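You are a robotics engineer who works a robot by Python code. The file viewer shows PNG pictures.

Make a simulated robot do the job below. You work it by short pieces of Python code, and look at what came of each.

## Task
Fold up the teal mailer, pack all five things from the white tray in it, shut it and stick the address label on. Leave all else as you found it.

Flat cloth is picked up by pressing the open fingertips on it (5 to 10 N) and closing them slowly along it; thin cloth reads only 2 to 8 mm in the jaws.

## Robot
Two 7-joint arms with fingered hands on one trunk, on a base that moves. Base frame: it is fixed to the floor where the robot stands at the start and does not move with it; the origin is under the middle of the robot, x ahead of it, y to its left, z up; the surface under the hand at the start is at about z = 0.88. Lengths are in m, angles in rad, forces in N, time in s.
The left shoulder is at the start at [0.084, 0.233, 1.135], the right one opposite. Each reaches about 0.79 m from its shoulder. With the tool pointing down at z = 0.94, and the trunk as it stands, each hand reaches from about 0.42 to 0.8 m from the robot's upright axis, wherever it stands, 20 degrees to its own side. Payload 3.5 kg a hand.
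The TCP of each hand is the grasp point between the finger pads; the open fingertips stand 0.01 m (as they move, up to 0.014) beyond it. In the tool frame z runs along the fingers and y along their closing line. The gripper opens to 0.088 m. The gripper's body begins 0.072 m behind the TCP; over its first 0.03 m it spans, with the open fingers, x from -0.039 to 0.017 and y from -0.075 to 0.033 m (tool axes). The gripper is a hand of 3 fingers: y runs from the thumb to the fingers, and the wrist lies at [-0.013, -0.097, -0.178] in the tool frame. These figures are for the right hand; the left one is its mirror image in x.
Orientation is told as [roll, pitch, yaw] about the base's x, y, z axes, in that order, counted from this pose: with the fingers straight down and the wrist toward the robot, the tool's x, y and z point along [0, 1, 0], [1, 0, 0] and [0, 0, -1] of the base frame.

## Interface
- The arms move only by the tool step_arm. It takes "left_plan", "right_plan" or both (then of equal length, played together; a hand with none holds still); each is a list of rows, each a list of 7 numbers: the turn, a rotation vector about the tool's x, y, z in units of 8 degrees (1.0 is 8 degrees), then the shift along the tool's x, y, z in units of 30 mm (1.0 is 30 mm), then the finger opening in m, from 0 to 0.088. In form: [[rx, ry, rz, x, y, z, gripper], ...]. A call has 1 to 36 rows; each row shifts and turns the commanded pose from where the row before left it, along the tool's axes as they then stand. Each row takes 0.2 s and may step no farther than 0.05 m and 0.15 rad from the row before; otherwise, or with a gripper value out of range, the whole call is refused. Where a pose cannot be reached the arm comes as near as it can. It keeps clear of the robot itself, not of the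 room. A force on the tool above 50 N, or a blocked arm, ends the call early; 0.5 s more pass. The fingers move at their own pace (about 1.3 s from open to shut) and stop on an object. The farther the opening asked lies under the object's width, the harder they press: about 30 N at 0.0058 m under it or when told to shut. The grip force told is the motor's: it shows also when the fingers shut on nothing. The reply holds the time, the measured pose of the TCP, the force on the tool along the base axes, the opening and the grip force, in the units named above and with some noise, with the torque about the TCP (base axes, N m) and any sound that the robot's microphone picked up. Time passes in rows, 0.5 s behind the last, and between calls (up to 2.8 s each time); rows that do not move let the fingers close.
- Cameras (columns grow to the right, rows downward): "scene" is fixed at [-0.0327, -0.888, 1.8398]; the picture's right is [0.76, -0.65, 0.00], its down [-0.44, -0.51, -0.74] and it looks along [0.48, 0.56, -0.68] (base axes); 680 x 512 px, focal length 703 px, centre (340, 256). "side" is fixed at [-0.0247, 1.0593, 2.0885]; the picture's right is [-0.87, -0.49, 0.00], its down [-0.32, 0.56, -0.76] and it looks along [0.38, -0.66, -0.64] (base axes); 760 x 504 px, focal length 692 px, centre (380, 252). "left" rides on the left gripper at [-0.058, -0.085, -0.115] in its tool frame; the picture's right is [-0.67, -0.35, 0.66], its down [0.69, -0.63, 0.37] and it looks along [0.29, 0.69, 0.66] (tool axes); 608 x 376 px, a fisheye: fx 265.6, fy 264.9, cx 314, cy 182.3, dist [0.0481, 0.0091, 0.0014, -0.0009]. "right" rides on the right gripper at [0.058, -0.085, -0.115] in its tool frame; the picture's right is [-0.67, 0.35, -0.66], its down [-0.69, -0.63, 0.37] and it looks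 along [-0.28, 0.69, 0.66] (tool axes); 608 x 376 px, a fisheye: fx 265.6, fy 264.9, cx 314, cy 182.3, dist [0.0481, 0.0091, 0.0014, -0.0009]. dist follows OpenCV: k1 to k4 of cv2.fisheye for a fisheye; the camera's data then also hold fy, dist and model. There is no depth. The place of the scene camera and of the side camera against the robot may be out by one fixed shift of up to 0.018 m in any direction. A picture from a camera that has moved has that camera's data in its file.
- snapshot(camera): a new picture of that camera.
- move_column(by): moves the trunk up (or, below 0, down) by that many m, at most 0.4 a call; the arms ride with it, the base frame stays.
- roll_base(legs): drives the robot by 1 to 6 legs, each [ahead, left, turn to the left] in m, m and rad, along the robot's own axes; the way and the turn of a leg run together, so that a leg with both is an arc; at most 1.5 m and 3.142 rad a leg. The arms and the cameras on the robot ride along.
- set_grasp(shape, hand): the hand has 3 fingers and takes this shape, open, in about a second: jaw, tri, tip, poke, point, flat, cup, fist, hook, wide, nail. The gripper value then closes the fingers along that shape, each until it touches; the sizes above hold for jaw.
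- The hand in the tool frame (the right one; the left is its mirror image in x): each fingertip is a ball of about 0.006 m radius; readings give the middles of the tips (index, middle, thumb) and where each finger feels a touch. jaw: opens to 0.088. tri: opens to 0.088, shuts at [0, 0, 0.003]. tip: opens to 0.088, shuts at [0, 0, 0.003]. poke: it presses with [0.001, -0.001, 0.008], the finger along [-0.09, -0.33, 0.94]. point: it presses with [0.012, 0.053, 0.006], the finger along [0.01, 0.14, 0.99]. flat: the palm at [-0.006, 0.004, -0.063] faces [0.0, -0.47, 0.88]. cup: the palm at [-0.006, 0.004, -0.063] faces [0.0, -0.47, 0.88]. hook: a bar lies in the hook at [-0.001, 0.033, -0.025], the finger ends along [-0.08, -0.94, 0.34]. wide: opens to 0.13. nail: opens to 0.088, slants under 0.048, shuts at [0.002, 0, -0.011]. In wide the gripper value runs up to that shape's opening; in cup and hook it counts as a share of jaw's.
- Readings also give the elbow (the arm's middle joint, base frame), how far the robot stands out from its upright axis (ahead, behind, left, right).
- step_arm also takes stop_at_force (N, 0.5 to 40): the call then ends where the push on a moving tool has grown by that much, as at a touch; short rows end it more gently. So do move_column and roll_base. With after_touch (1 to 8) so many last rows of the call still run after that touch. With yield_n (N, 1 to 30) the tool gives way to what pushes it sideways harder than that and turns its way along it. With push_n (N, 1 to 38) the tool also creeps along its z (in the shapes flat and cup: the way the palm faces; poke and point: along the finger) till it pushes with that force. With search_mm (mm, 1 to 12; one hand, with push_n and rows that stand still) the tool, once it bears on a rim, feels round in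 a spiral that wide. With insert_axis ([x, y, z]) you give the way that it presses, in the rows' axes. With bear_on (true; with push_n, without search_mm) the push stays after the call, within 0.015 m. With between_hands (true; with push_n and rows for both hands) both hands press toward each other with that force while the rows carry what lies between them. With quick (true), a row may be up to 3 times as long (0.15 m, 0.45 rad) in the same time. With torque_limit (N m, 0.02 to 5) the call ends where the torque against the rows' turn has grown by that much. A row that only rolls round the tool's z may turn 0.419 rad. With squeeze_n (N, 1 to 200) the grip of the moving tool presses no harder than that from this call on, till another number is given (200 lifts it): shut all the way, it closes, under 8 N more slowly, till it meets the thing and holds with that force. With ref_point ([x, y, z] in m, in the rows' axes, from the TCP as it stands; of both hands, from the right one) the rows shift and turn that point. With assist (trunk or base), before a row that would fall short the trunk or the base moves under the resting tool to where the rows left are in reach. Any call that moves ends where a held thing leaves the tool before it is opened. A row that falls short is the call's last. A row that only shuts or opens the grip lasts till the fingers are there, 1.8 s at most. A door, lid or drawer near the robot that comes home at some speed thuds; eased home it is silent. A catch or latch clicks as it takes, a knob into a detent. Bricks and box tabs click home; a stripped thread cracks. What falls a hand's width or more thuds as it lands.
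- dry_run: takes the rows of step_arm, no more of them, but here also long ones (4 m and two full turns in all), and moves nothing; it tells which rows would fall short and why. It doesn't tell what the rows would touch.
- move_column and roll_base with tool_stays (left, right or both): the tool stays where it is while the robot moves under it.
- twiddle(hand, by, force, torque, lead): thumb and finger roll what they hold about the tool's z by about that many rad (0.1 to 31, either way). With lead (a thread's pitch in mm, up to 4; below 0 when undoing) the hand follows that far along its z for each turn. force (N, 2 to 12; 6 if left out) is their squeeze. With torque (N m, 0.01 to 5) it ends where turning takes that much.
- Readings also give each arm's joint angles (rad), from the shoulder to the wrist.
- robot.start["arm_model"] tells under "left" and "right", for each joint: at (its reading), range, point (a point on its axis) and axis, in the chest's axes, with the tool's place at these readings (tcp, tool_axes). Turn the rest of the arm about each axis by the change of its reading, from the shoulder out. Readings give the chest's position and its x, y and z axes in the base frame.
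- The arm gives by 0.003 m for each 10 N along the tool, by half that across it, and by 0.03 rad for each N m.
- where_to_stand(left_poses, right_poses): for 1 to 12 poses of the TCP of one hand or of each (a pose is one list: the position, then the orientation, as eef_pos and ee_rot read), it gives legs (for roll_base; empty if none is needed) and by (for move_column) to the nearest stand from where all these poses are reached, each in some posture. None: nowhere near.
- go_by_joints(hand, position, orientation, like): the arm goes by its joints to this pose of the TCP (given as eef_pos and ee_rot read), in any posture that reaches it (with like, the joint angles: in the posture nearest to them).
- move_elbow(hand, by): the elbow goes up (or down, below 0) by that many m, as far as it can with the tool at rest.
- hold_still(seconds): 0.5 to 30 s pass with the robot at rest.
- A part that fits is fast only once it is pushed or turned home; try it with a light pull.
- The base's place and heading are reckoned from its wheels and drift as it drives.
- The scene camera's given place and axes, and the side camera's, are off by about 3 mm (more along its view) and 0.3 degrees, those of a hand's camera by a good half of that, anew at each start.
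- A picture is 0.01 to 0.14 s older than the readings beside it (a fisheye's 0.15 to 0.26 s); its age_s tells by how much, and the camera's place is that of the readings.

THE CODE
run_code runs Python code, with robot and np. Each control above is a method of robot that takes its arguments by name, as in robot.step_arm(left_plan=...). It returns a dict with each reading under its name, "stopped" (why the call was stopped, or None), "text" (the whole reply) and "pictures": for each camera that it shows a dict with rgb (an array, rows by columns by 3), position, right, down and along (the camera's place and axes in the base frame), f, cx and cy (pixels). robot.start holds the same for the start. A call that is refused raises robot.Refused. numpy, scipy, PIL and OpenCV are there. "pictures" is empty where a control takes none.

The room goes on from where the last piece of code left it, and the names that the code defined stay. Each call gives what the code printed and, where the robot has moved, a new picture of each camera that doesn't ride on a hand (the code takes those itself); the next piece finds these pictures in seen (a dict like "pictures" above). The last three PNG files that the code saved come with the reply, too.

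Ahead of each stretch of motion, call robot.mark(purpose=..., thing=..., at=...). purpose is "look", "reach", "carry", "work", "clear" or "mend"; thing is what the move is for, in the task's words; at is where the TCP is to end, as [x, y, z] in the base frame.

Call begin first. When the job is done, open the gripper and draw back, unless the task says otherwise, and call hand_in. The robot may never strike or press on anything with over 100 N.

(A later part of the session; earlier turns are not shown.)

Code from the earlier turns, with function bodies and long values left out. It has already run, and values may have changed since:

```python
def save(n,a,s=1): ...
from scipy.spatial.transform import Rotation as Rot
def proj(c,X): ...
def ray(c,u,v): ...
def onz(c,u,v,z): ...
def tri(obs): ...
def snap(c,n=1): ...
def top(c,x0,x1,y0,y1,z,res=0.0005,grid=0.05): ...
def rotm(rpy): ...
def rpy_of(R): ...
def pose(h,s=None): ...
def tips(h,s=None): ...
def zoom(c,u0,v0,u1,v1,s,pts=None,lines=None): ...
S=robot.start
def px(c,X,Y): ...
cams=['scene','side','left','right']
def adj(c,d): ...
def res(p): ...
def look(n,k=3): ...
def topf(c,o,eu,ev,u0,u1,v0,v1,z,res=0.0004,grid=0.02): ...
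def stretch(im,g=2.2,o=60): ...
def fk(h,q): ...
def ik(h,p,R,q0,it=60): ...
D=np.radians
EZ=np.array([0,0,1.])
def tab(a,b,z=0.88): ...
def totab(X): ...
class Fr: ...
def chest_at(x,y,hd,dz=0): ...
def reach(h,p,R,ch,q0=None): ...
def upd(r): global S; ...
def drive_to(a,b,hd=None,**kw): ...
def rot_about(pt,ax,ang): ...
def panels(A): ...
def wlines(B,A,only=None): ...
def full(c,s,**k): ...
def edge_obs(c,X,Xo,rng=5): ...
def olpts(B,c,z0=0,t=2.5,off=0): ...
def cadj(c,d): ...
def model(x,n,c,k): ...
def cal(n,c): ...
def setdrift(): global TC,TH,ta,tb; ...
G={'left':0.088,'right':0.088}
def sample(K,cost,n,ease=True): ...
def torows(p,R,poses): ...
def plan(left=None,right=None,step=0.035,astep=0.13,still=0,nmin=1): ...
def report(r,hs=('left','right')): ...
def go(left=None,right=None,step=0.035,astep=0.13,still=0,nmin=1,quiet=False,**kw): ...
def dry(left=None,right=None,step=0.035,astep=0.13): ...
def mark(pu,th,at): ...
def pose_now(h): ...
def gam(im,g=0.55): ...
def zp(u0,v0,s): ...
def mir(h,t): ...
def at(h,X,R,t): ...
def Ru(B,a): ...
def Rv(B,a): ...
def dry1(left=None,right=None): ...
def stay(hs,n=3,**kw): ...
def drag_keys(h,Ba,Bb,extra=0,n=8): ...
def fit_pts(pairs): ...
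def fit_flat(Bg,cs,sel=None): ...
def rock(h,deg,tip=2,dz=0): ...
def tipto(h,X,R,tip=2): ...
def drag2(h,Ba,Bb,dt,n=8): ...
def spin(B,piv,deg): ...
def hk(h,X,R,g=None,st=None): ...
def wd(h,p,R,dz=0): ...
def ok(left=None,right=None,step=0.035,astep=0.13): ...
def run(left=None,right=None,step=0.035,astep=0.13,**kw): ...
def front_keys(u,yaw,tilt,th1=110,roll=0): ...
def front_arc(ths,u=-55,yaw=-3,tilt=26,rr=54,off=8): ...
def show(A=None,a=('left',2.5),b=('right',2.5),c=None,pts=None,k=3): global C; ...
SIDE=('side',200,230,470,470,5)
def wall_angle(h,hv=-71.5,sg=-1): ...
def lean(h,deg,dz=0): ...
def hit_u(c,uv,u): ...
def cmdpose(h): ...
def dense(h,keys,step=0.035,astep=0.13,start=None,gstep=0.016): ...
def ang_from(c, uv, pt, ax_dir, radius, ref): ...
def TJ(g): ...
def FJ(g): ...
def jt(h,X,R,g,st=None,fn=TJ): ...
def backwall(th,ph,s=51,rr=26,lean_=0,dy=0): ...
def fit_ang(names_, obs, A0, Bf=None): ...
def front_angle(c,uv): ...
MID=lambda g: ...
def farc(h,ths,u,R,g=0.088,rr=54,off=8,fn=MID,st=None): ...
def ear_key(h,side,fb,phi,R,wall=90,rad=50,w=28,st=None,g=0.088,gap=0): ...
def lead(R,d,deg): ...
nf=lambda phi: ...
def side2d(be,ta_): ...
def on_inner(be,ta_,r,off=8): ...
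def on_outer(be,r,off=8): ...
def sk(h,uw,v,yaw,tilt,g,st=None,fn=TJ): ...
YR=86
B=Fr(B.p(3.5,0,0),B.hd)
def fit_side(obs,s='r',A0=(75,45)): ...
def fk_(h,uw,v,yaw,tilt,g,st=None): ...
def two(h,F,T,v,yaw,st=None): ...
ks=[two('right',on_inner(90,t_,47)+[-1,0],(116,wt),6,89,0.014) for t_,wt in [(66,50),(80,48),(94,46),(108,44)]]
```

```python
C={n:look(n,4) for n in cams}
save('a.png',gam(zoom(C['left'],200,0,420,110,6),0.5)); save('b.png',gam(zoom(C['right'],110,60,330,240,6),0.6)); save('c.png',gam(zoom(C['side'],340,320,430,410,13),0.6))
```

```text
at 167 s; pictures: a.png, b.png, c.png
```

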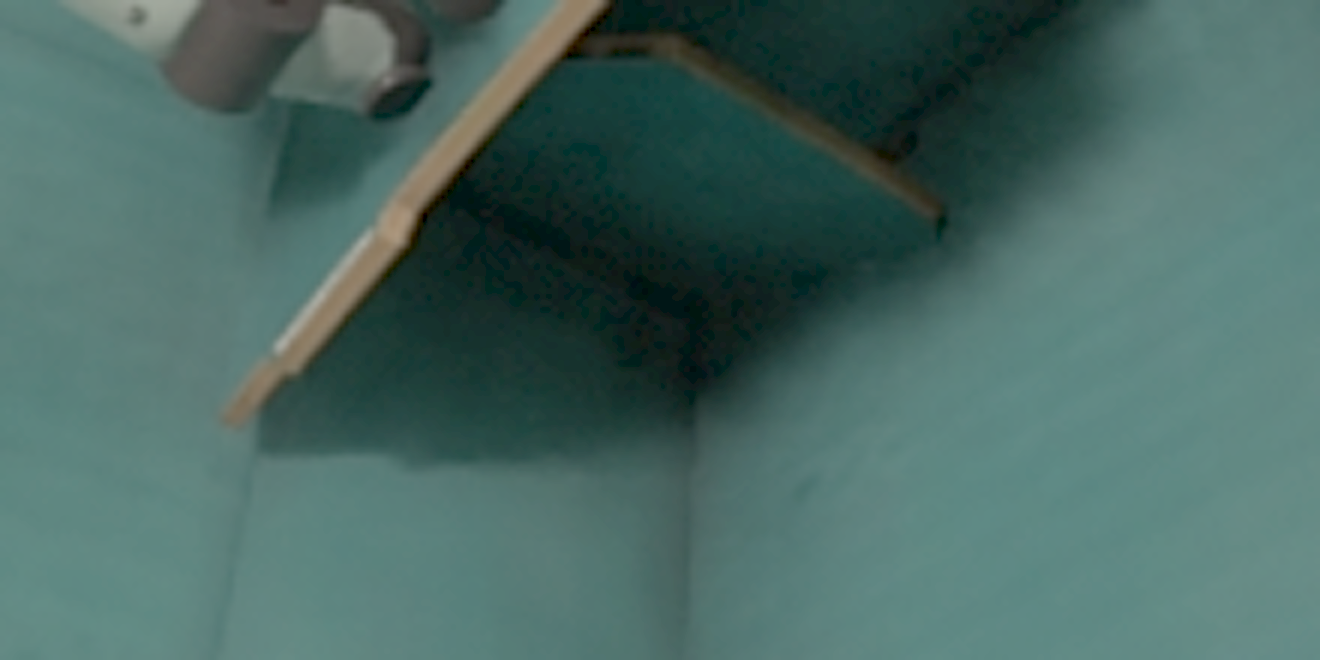

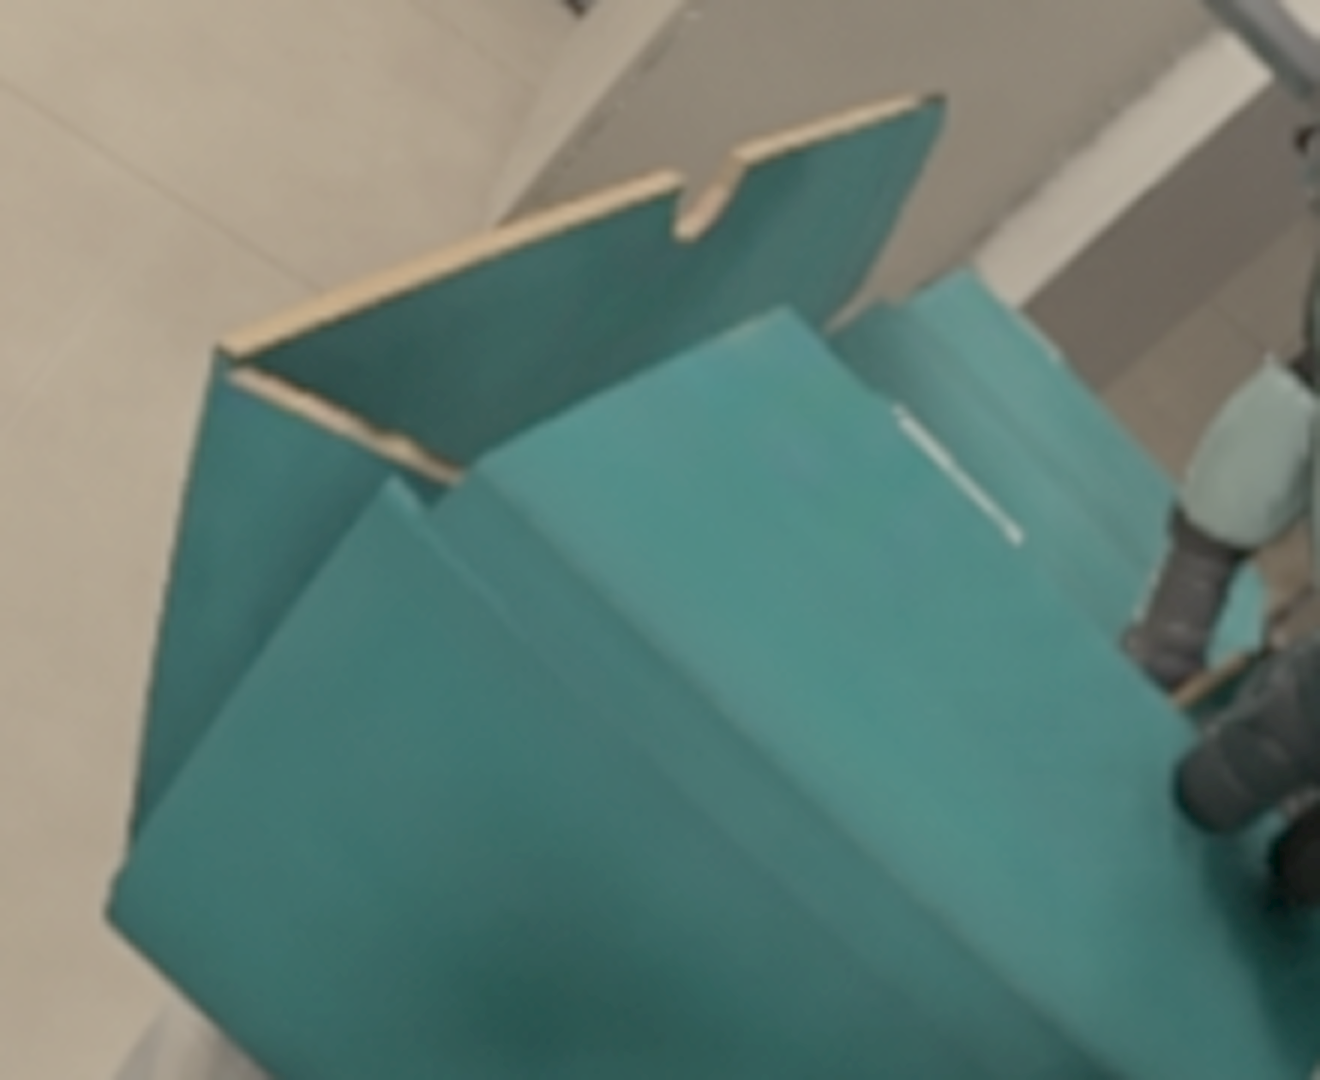

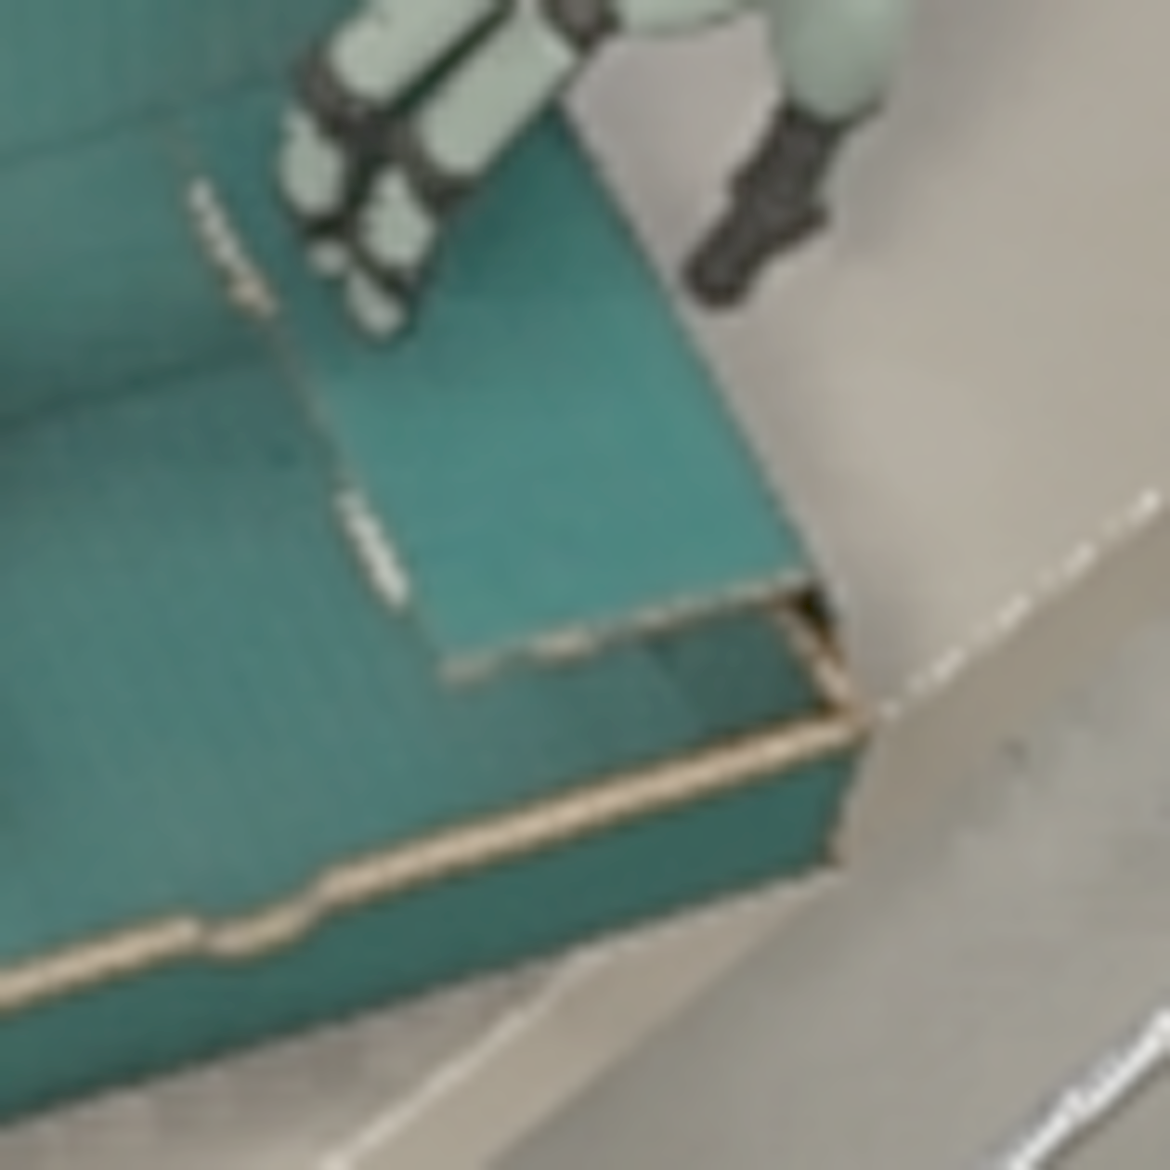

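```python
def key3(h,M,T,lean=0,st=None):
    """middle fingertip at M, thumb tip at T (box frame, mm; u is taken toward the hand's side); lean: tips lead outward"""
    s=1 if h=='right' else -1
    M=B.p(s*M[0],M[1],M[2]); T=B.p(s*T[0],T[1],T[2]); d=M-T; L=np.linalg.norm(d); y=d/L
    zd=-EZ*np.cos(D(lean))+s*B.u*np.sin(D(lean)); z=zd-(zd@y)*y; z/=np.linalg.norm(z); x=np.cross(y,z)
    Ly=np.sqrt(max(L*L-0.009**2,1e-6)); a=np.arctan2(0.009,Ly)*s
    R=np.stack([x,y,z],1)@Rot.from_euler('z',-a).as_matrix(); g=float(np.clip(Ly-0.012,0,0.088))
    k=(M-R@mir(h,[-0.009,g/2+0.006,0.003]),R,g)
    return k if st is None else k+(st,)
def desc(h,ks):
    for k in ks:
        e=np.degrees(rpy_of(k[1])); g=k[2]
        print(B.inv(k[0]+k[1]@mir(h,[-0.009,g/2+0.006,0.003])).round(0),B.inv(k[0]+k[1]@TJ(g)).round(0),'g %.3f yaw %.0f tilt %.0f roll %.0f wd %.3f'%(g,e[2]-np.degrees(B.hd),-e[1],e[0],wd(h,k[0],k[1])))
kA=[key3('right',(57,17,82),(119,8,60),0,0.008),key3('right',(61,-2,82),(135,-35,62),0,0.016),key3('right',(65,-22,82),(134,-84,62),0,0.02),key3('right',(67,-34,82),(110,-114,60),0,0.02),key3('right',(67,-38,82),(88,-116,55),0,0.02)]
desc('right',kA)
kB=[key3('right',(65,-38,86),(86,-100,53),-5,0.01),key3('right',(64,-38,86),(84,-81,52),-6,0.01)]
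desc('right',kB)
def rollk(h,t_,r,vf,T,ln,st=0.012,du=-1):
    q=on_inner(90,t_,r,8.5); return key3(h,(q[0]+du,vf,q[1]),(q[0]+T[0],T[1],T[2]),ln,st)
kC=[rollk('right',*a) for a in [(95,41,-38,(14,-81,50),0),(112,42,-38,(8,-81,46),4),(130,43,-38,(2,-81,42),9),(148,44,-38,(-3,-81,38),13),(165,44,-38,(-6,-81,36),16),(180,44,-38,(-8,-81,34),17)]]
desc('right',kC); print(ok(right=kA+kB)); dry1(right=kA+kB+kC)
```

```text
[57. 17. 82.] [119.   8.  60.] g 0.054 yaw 90 tilt 19 roll -3 wd 0.372
[61. -2. 82.] [135. -35.  62.] g 0.071 yaw 72 tilt 14 roll -2 wd 0.323
[ 65. -22.  82.] [134. -84.  62.] g 0.082 yaw 54 tilt 12 roll -1 wd 0.295
[ 67. -34.  82.] [ 110. -114.   60.] g 0.081 yaw 34 tilt 14 roll -1 wd 0.309
[ 67. -38.  82.] [  88. -116.   55.] g 0.073 yaw 21 tilt 18 roll -2 wd 0.338
[ 65. -38.  86.] [  86. -100.   53.] g 0.061 yaw 27 tilt 27 roll 2 wd 0.321
[ 64. -38.  86.] [ 84. -81.  52.] g 0.046 yaw 36 tilt 36 roll 0 wd 0.315
[ 60. -38.  77.] [ 75. -81.  50.] g 0.040 yaw 31 tilt 30 roll -6 wd 0.341
[ 59. -38.  64.] [ 68. -81.  46.] g 0.034 yaw 24 tilt 21 roll -8 wd 0.371
[ 62. -38.  49.] [ 65. -81.  42.] g 0.031 yaw 16 tilt 8 roll -11 wd 0.403
[ 70. -38.  37.] [ 68. -81.  38.] g 0.030 yaw 9 tilt -4 roll -12 wd 0.428
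[ 80. -38.  28.] [ 75. -81.  36.] g 0.031 yaw 5 tilt -13 roll -14 wd 0.441
[ 91. -38.  23.] [ 84. -81.  34.] g 0.032 yaw 2 tilt -17 roll -14 wd 0.441
True
right hand would fall short: row 11, 12, 13 (row 11: the arm would meet the robot's body; short by 0.005 m and 0.122 rad; another posture of the arm reaches the last pose; with assist the robot looks for a place from which the rows are in reach)
right fingertips at the last pose, as now bent (base frame): [[0.466, 0.189, 0.881], [0.46, 0.177, 0.886], [0.413, 0.223, 0.903]]
at 167 s; pictures: scene, side
```

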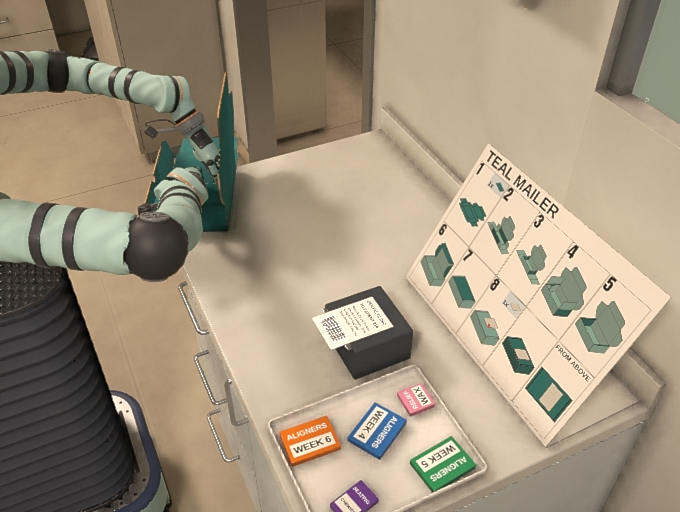

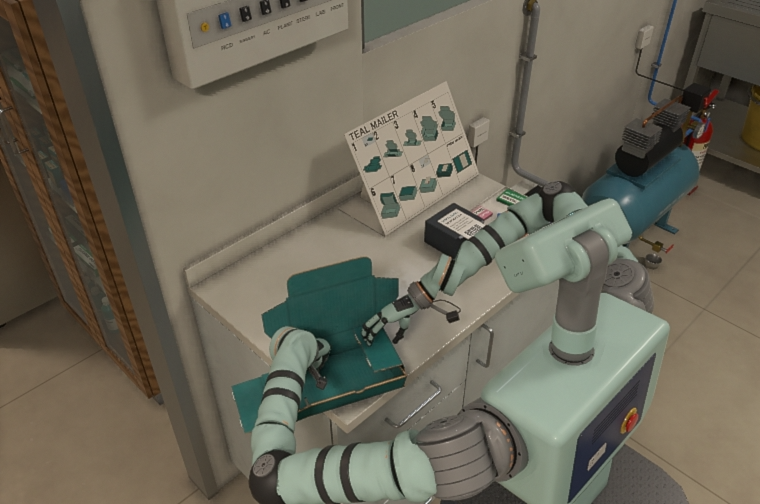

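```python
kB=[key3('right',(65,-40,86),(90,-100,53),-5,0.01),key3('right',(64,-40,86),(90,-81,52),-6,0.01)]
def rollk(h,t_,r,vf,T,ln,st=0.012,du=-1):
    q=on_inner(90,t_,r,8.5); return key3(h,(q[0]+du,vf,q[1]),T,ln,st)
for lnf in (1,0.6,0.2):
    kC=[rollk('right',t_,r,-42,T,ln*lnf) for t_,r,T,ln in [(95,41,(90,-81,50),0),(112,42,(90,-81,46),3),(130,43,(91,-81,42),6),(148,44,(93,-81,38),9),(165,44,(95,-81,34),11),(180,44,(97,-81,30),12)]]
    desc('right',kC); dry1(right=kA+kB+kC)
```

```text
[ 60. -42.  77.] [ 90. -81.  50.] g 0.043 yaw 48 tilt 29 roll -5 wd 0.305
[ 59. -42.  64.] [ 90. -81.  46.] g 0.040 yaw 49 tilt 19 roll -6 wd 0.315
[ 62. -42.  49.] [ 91. -81.  42.] g 0.036 yaw 47 tilt 8 roll -6 wd 0.335
[ 70. -42.  37.] [ 93. -81.  38.] g 0.033 yaw 42 tilt -3 roll -7 wd 0.362
[ 80. -42.  28.] [ 95. -81.  34.] g 0.029 yaw 33 tilt -10 roll -8 wd 0.384
[ 91. -42.  23.] [ 97. -81.  30.] g 0.027 yaw 21 tilt -12 roll -10 wd 0.396
every row is in reach
right fingertips at the last pose, as now bent (base frame): [[0.463, 0.196, 0.882], [0.461, 0.182, 0.886], [0.401, 0.21, 0.899]]
[ 60. -42.  77.] [ 90. -81.  50.] g 0.043 yaw 48 tilt 29 roll -5 wd 0.305
[ 59. -42.  64.] [ 90. -81.  46.] g 0.040 yaw 49 tilt 19 roll -5 wd 0.314
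[ 62. -42.  49.] [ 91. -81.  42.] g 0.036 yaw 47 tilt 8 roll -4 wd 0.332
[ 70. -42.  37.] [ 93. -81.  38.] g 0.033 yaw 42 tilt -3 roll -4 wd 0.356
[ 80. -42.  28.] [ 95. -81.  34.] g 0.029 yaw 33 tilt -9 roll -4 wd 0.375
[ 91. -42.  23.] [ 97. -81.  30.] g 0.027 yaw 21 tilt -11 roll -5 wd 0.384
every row is in reach
right fingertips at the last pose, as now bent (base frame): [[0.464, 0.196, 0.884], [0.461, 0.182, 0.886], [0.401, 0.21, 0.899]]
[ 60. -42.  77.] [ 90. -81.  50.] g 0.043 yaw 48 tilt 29 roll -5 wd 0.305
[ 59. -42.  64.] [ 90. -81.  46.] g 0.040 yaw 49 tilt 19 roll -4 wd 0.312
[ 62. -42.  49.] [ 91. -81.  42.] g 0.036 yaw 47 tilt 8 roll -3 wd 0.330
[ 70. -42.  37.] [ 93. -81.  38.] g 0.033 yaw 42 tilt -2 roll -1 wd 0.351
[ 80. -42.  28.] [ 95. -81.  34.] g 0.029 yaw 33 tilt -8 roll -0 wd 0.367
[ 91. -42.  23.] [ 97. -81.  30.] g 0.027 yaw 21 tilt -10 roll -0 wd 0.372
every row is in reach
right fingertips at the last pose, as now bent (base frame): [[0.464, 0.196, 0.885], [0.461, 0.182, 0.886], [0.401, 0.21, 0.899]]
at 167 s; pictures: scene, side
```

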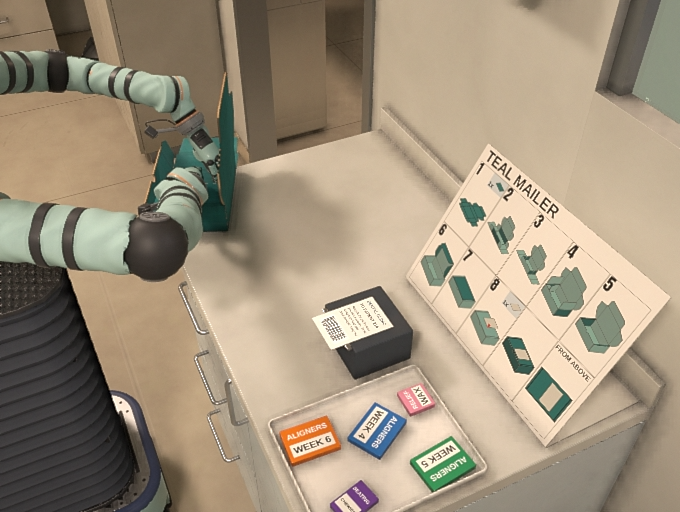

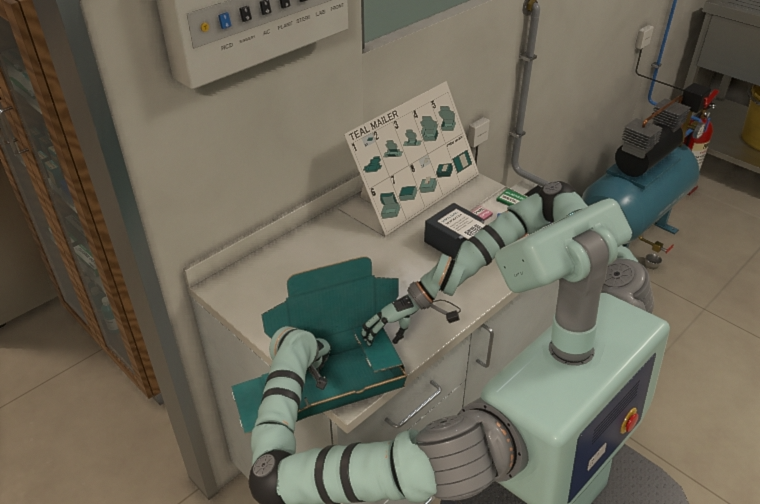

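```python
p,R=pose('right')
mark('mend','teal mailer (ease off the right inner wall)',p+0.002*EZ)
dz=0.0135
r=upd(robot.step_arm(right_plan=[[0,0,0,*(R.T@(EZ*dz/2)/0.03),G['right']]]*2+[[0,0,0,0,0,0,G['right']]]*2)); report(r)
```

```text
left tcp [-65.3  34.7  16.4] yaw -52.6 tilt -0.2 roll 13.5 F [-1.1 -0.   3.2] g 0.0021 29.9 tips [[-59.7, 33.4, 13.1], [-69.0, 42.9, 16.8], [-68.9, 30.0, 15.0]]
right tcp [87.   7.5 74.2] yaw 88.9 tilt 18.7 roll -0.2 F [-1.1 -1.8  9.8] g 0.0525 0.0 tips [[55.4, 3.1, 80.3], [55.7, 17.5, 81.3], [117.8, 6.9, 61.7]]
  | left_mean force: [0.44, 0.07, 3.12]
  | left_touch: [[-0.0056, 0.001, 0.0025], [0.0093, -0.0013, 0.0001], [-0.0007, -0.0027, 0.0011]]
  | right_mean force: [-0.61, 0.86, 11.05]
  | right_touch: [-, [-0.0075, 0.0308, 0.0098], -]
  | right joints allow a turn about the tool's z of: [1.745, -2.967]
at 168 s; pictures: scene, side
```

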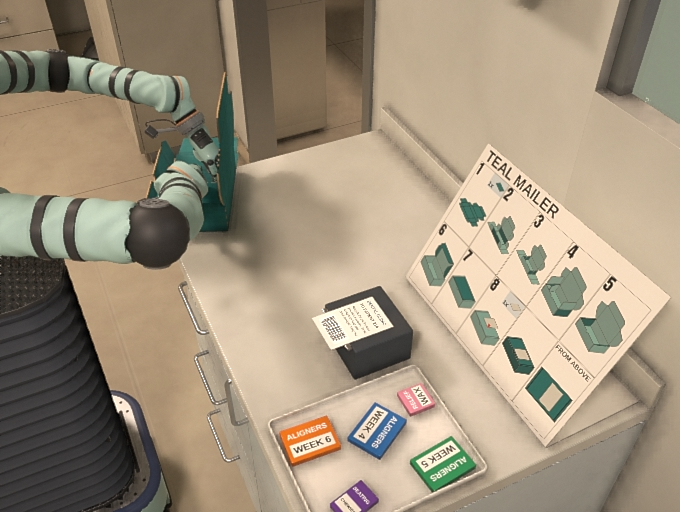

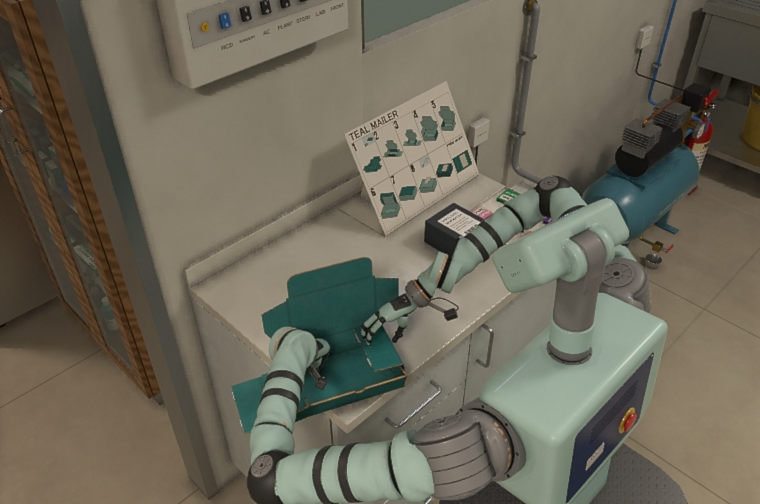

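```python
kA=[key3('right',(57,17,83),(119,7,63),0,0.005),key3('right',(61,-2,83),(135,-35,63),0,0.016),key3('right',(65,-22,83),(134,-84,62),0,0.02),key3('right',(67,-36,83),(112,-114,60),0,0.02),key3('right',(66,-40,83),(93,-115,55),0,0.02)]
mark('mend','teal mailer (thumb to the front wall)',kA[-1][0])
r=run(right=kA,still=2); report(S,['left'])
show({'F':70,'B':89,'ebl':132,'efr':95,'ebr':95,'or':90,'ir':88},a=('left',2.2),b=('right',2.2),c=SIDE)
```

```text
STOPPED: stopped in row 13 (right hand): the held thing left the tool; the commanded pose is now the measured one
right tcp [ 74.6 -81.4  71.8] yaw 26.8 tilt 19.0 roll -2.5 F [ 0.1 -0.6  2. ] g 0.07 0.0 tips [[52.6, -48.7, 82.4], [65.8, -43.0, 82.2], [94.6, -119.9, 54.6]]
  | left_mean force: [0.09, 0.59, 3.8]
  | left_touch: [[-0.0057, 0.0013, 0.002], [0.0088, -0.0015, 0.0014], [-0.0016, -0.0025, 0.0014]]
  | right_mean force: [0.19, 0.16, 2.34]
  | right_touch: [[0.0058, 0.0375, 0.0079], [-0.0055, 0.0396, 0.0097], -]
  | right joints allow a turn about the tool's z of: [0.0, -1.745]
  | stopped in row 13 (right hand): the held thing left the tool; the commanded pose is now the measured one
STOPPED: stopped in row 13 (right hand): the held thing left the tool; the commanded pose is now the measured one
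left tcp [-63.8  34.1  15.6] yaw -52.5 tilt -0.2 roll 13.5 F [-1.3 -0.3  4. ] g 0.0021 30.2 tips [[-58.8, 32.7, 12.3], [-67.6, 42.2, 16.0], [-67.4, 29.4, 14.2]]
  | left_mean force: [0.09, 0.59, 3.8]
  | left_touch: [[-0.0057, 0.0013, 0.002], [0.0088, -0.0015, 0.0014], [-0.0016, -0.0025, 0.0014]]
  | right_mean force: [0.19, 0.16, 2.34]
  | right_touch: [[0.0058, 0.0375, 0.0079], [-0.0055, 0.0396, 0.0097], -]
  | right joints allow a turn about the tool's z of: [0.0, -1.745]
  | stopped in row 13 (right hand): the held thing left the tool; the commanded pose is now the measured one
at 172 s; pictures: scene, side, a.png, b.png, c.png
```

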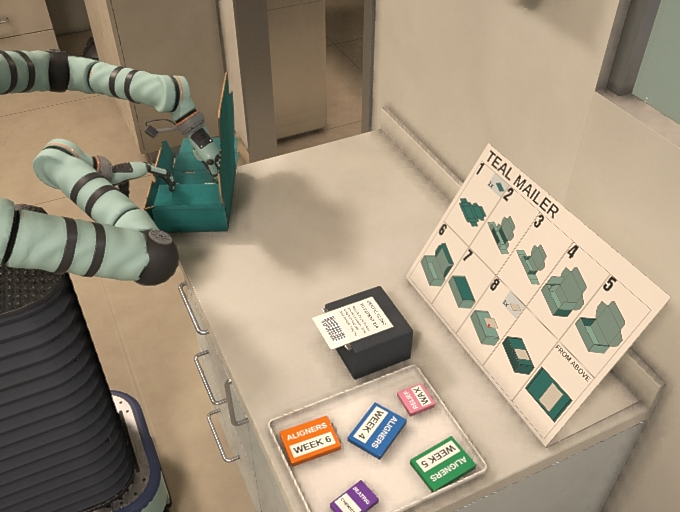

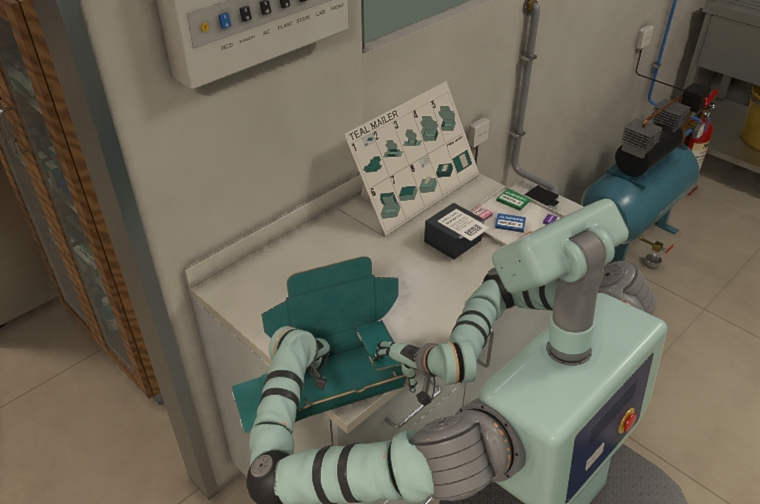

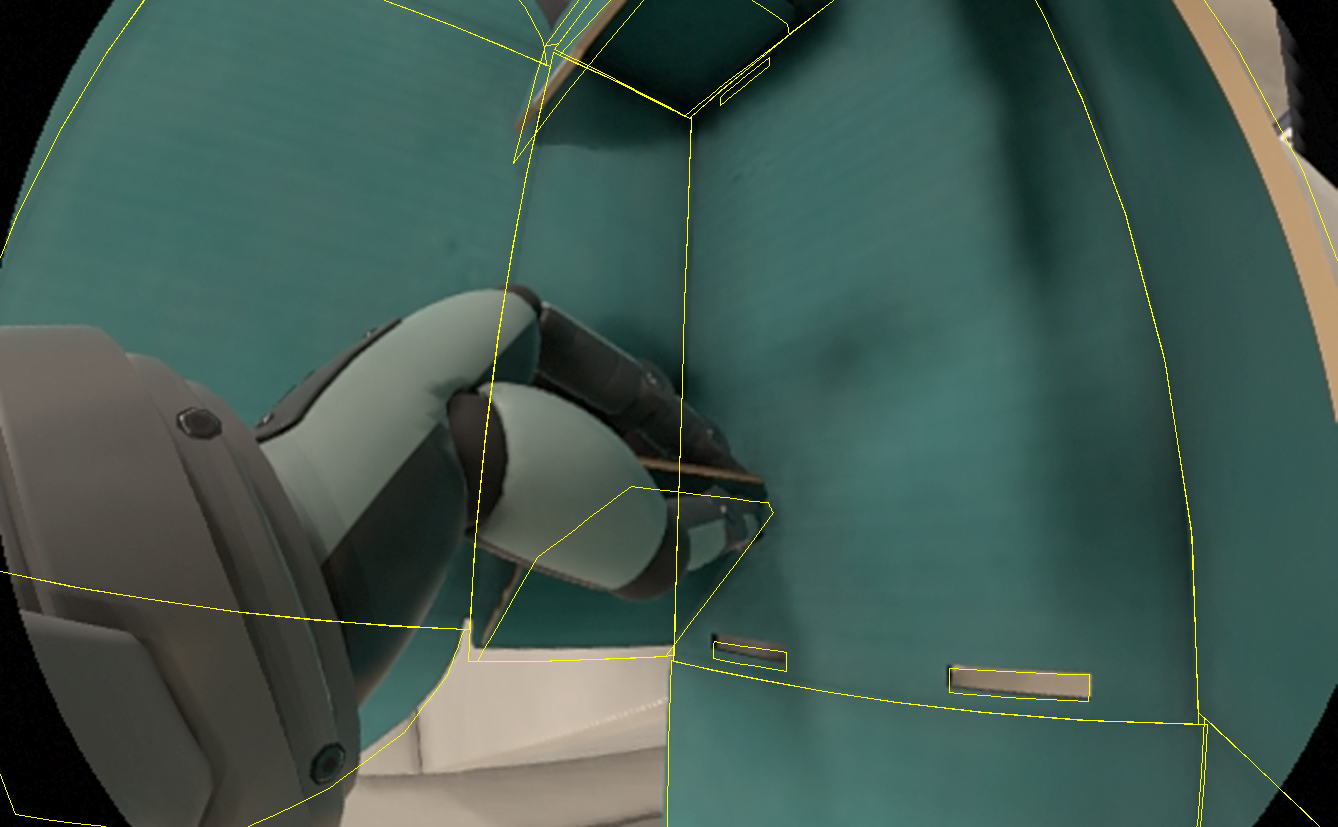

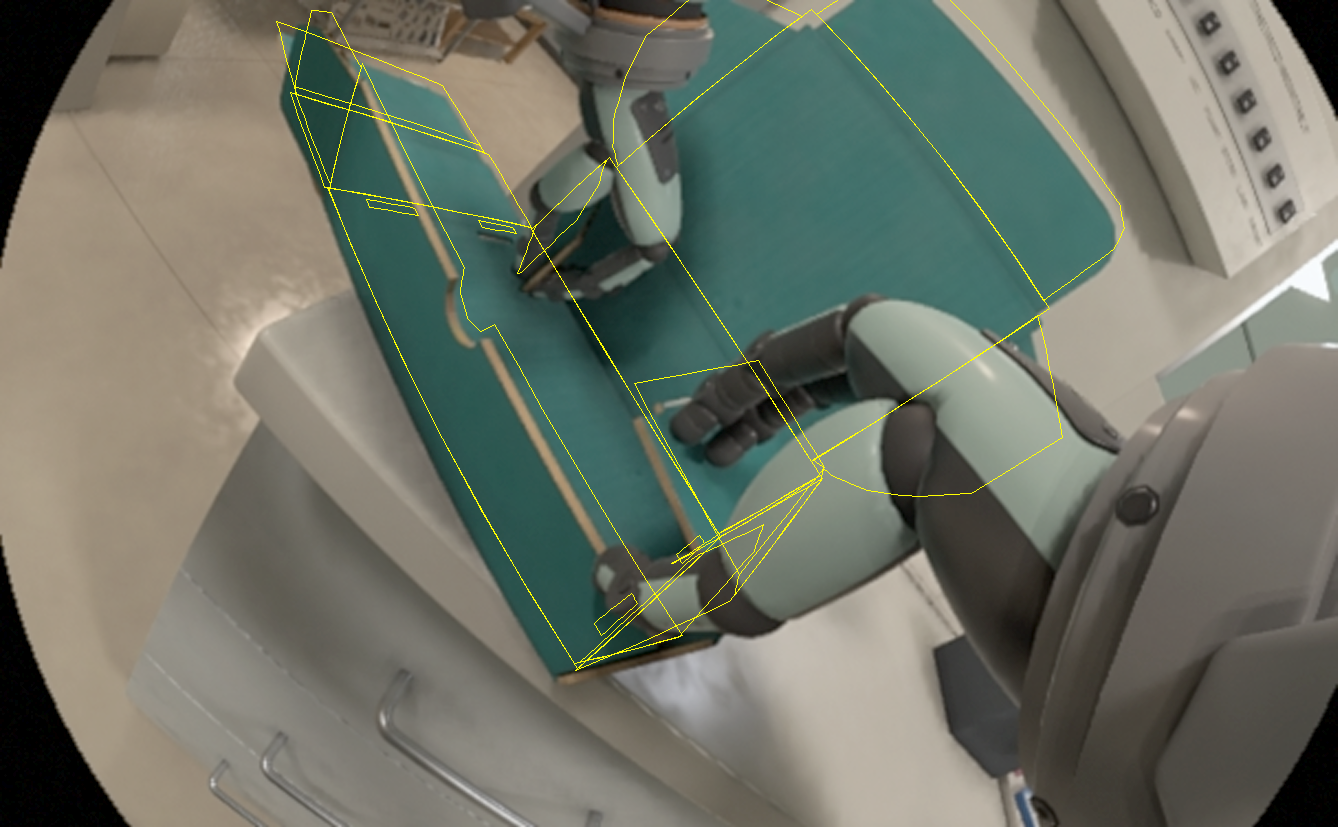

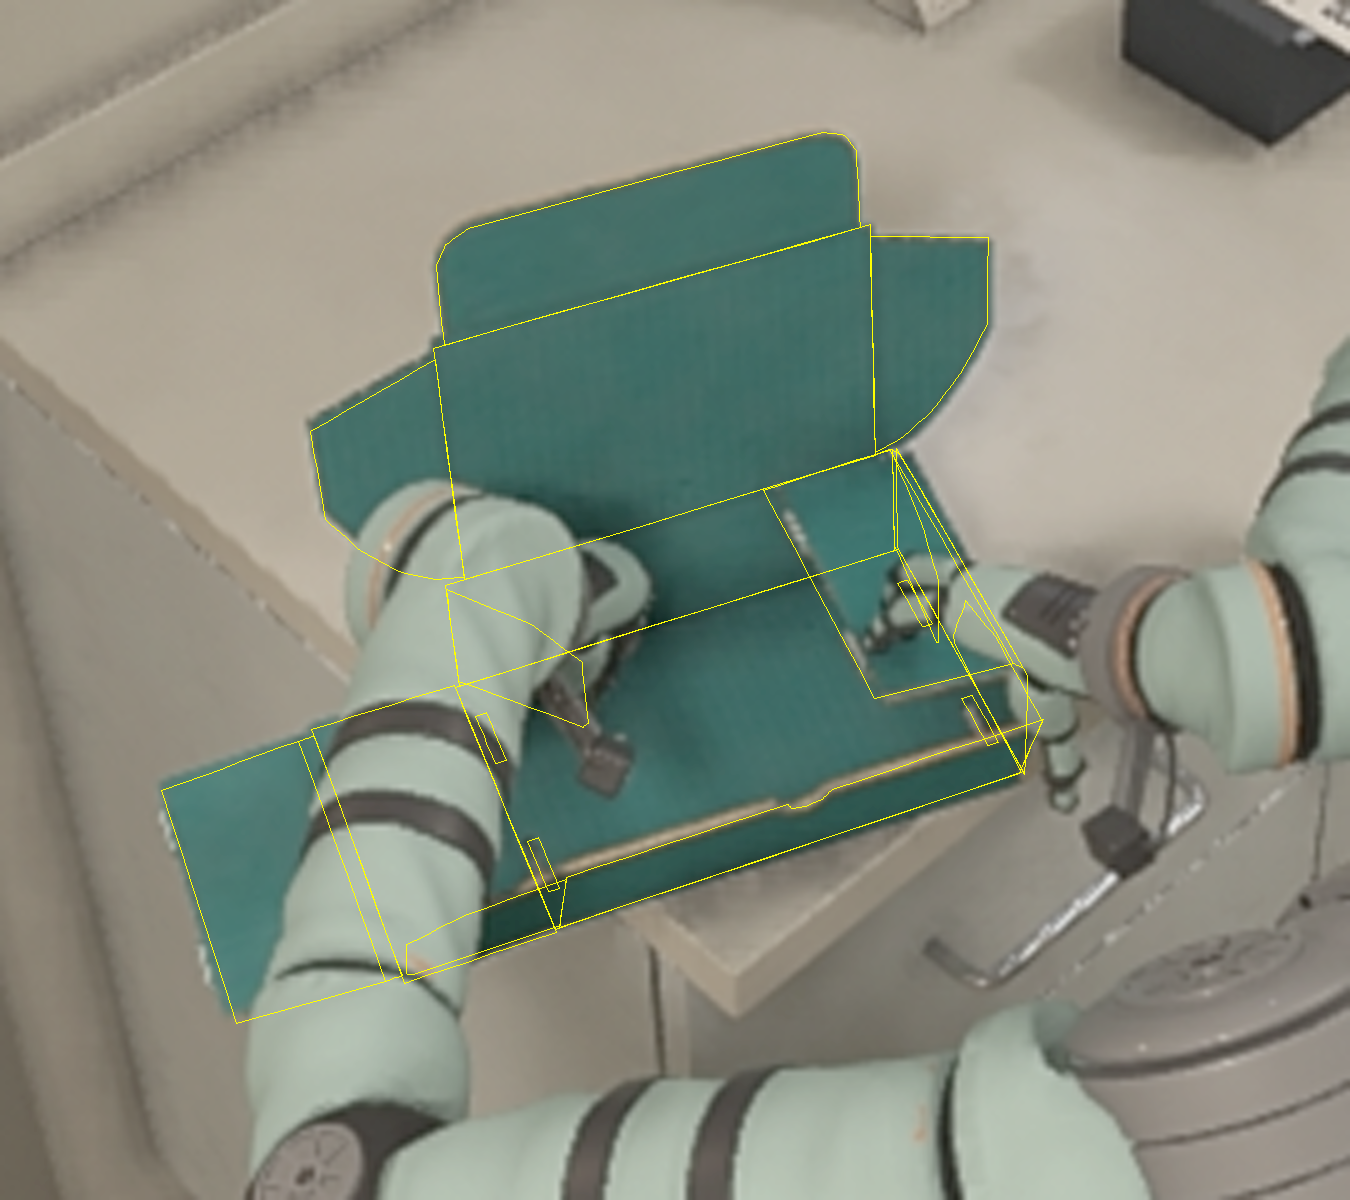

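```python
kB=[key3('right',(65,-42,86),(91,-104,53),-5,0.01),key3('right',(63,-42,86),(90,-82,52),-6,0.009)]
mark('work','teal mailer (push the front wall upright)',kB[-1][0])
r=run(right=kB,still=2); report(S,['left'])
show({'F':88,'B':89,'ebl':132,'efr':90,'ebr':90,'or':88,'ir':84},a=('scene',130,130,270,260,8),b=('right',2.2),c=SIDE)
```

```text
STOPPED: stopped in row 7 (right hand): the held thing left the tool; the commanded pose is now the measured one
right tcp [ 75.4 -63.6  75.9] yaw 44.9 tilt 35.6 roll -0.7 F [-3.8  4.  11. ] g 0.0391 0.0 tips [[51.9, -47.0, 91.2], [64.2, -38.7, 90.6], [84.1, -74.3, 63.5]]
  | left_mean force: [1.21, 0.61, 3.79]
  | left_touch: [[-0.0064, 0.0008, 0.0031], [0.009, -0.0017, 0.0007], [-0.0016, -0.0028, 0.001]]
  | right_mean force: [-0.04, -0.4, 1.39]
  | right_touch: [-, [-0.0054, 0.0277, 0.0107], [0.003, -0.0281, -0.0045]]
  | right joints allow a turn about the tool's z of: [1.222, -3.665]
  | stopped in row 7 (right hand): the held thing left the tool; the commanded pose is now the measured one
STOPPED: stopped in row 7 (right hand): the held thing left the tool; the commanded pose is now the measured one
left tcp [-65.2  33.6  17.9] yaw -52.5 tilt -0.2 roll 13.4 F [-1.7  0.6  3.4] g 0.002 30.1 tips [[-60.2, 32.3, 14.6], [-69.0, 41.8, 18.3], [-68.8, 28.9, 16.5]]
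  | left_mean force: [1.21, 0.61, 3.79]
  | left_touch: [[-0.0064, 0.0008, 0.0031], [0.009, -0.0017, 0.0007], [-0.0016, -0.0028, 0.001]]
  | right_mean force: [-0.04, -0.4, 1.39]
  | right_touch: [-, [-0.0054, 0.0277, 0.0107], [0.003, -0.0281, -0.0045]]
  | right joints allow a turn about the tool's z of: [1.222, -3.665]
  | stopped in row 7 (right hand): the held thing left the tool; the commanded pose is now the measured one
at 175 s; pictures: scene, side, a.png, b.png, c.png
```

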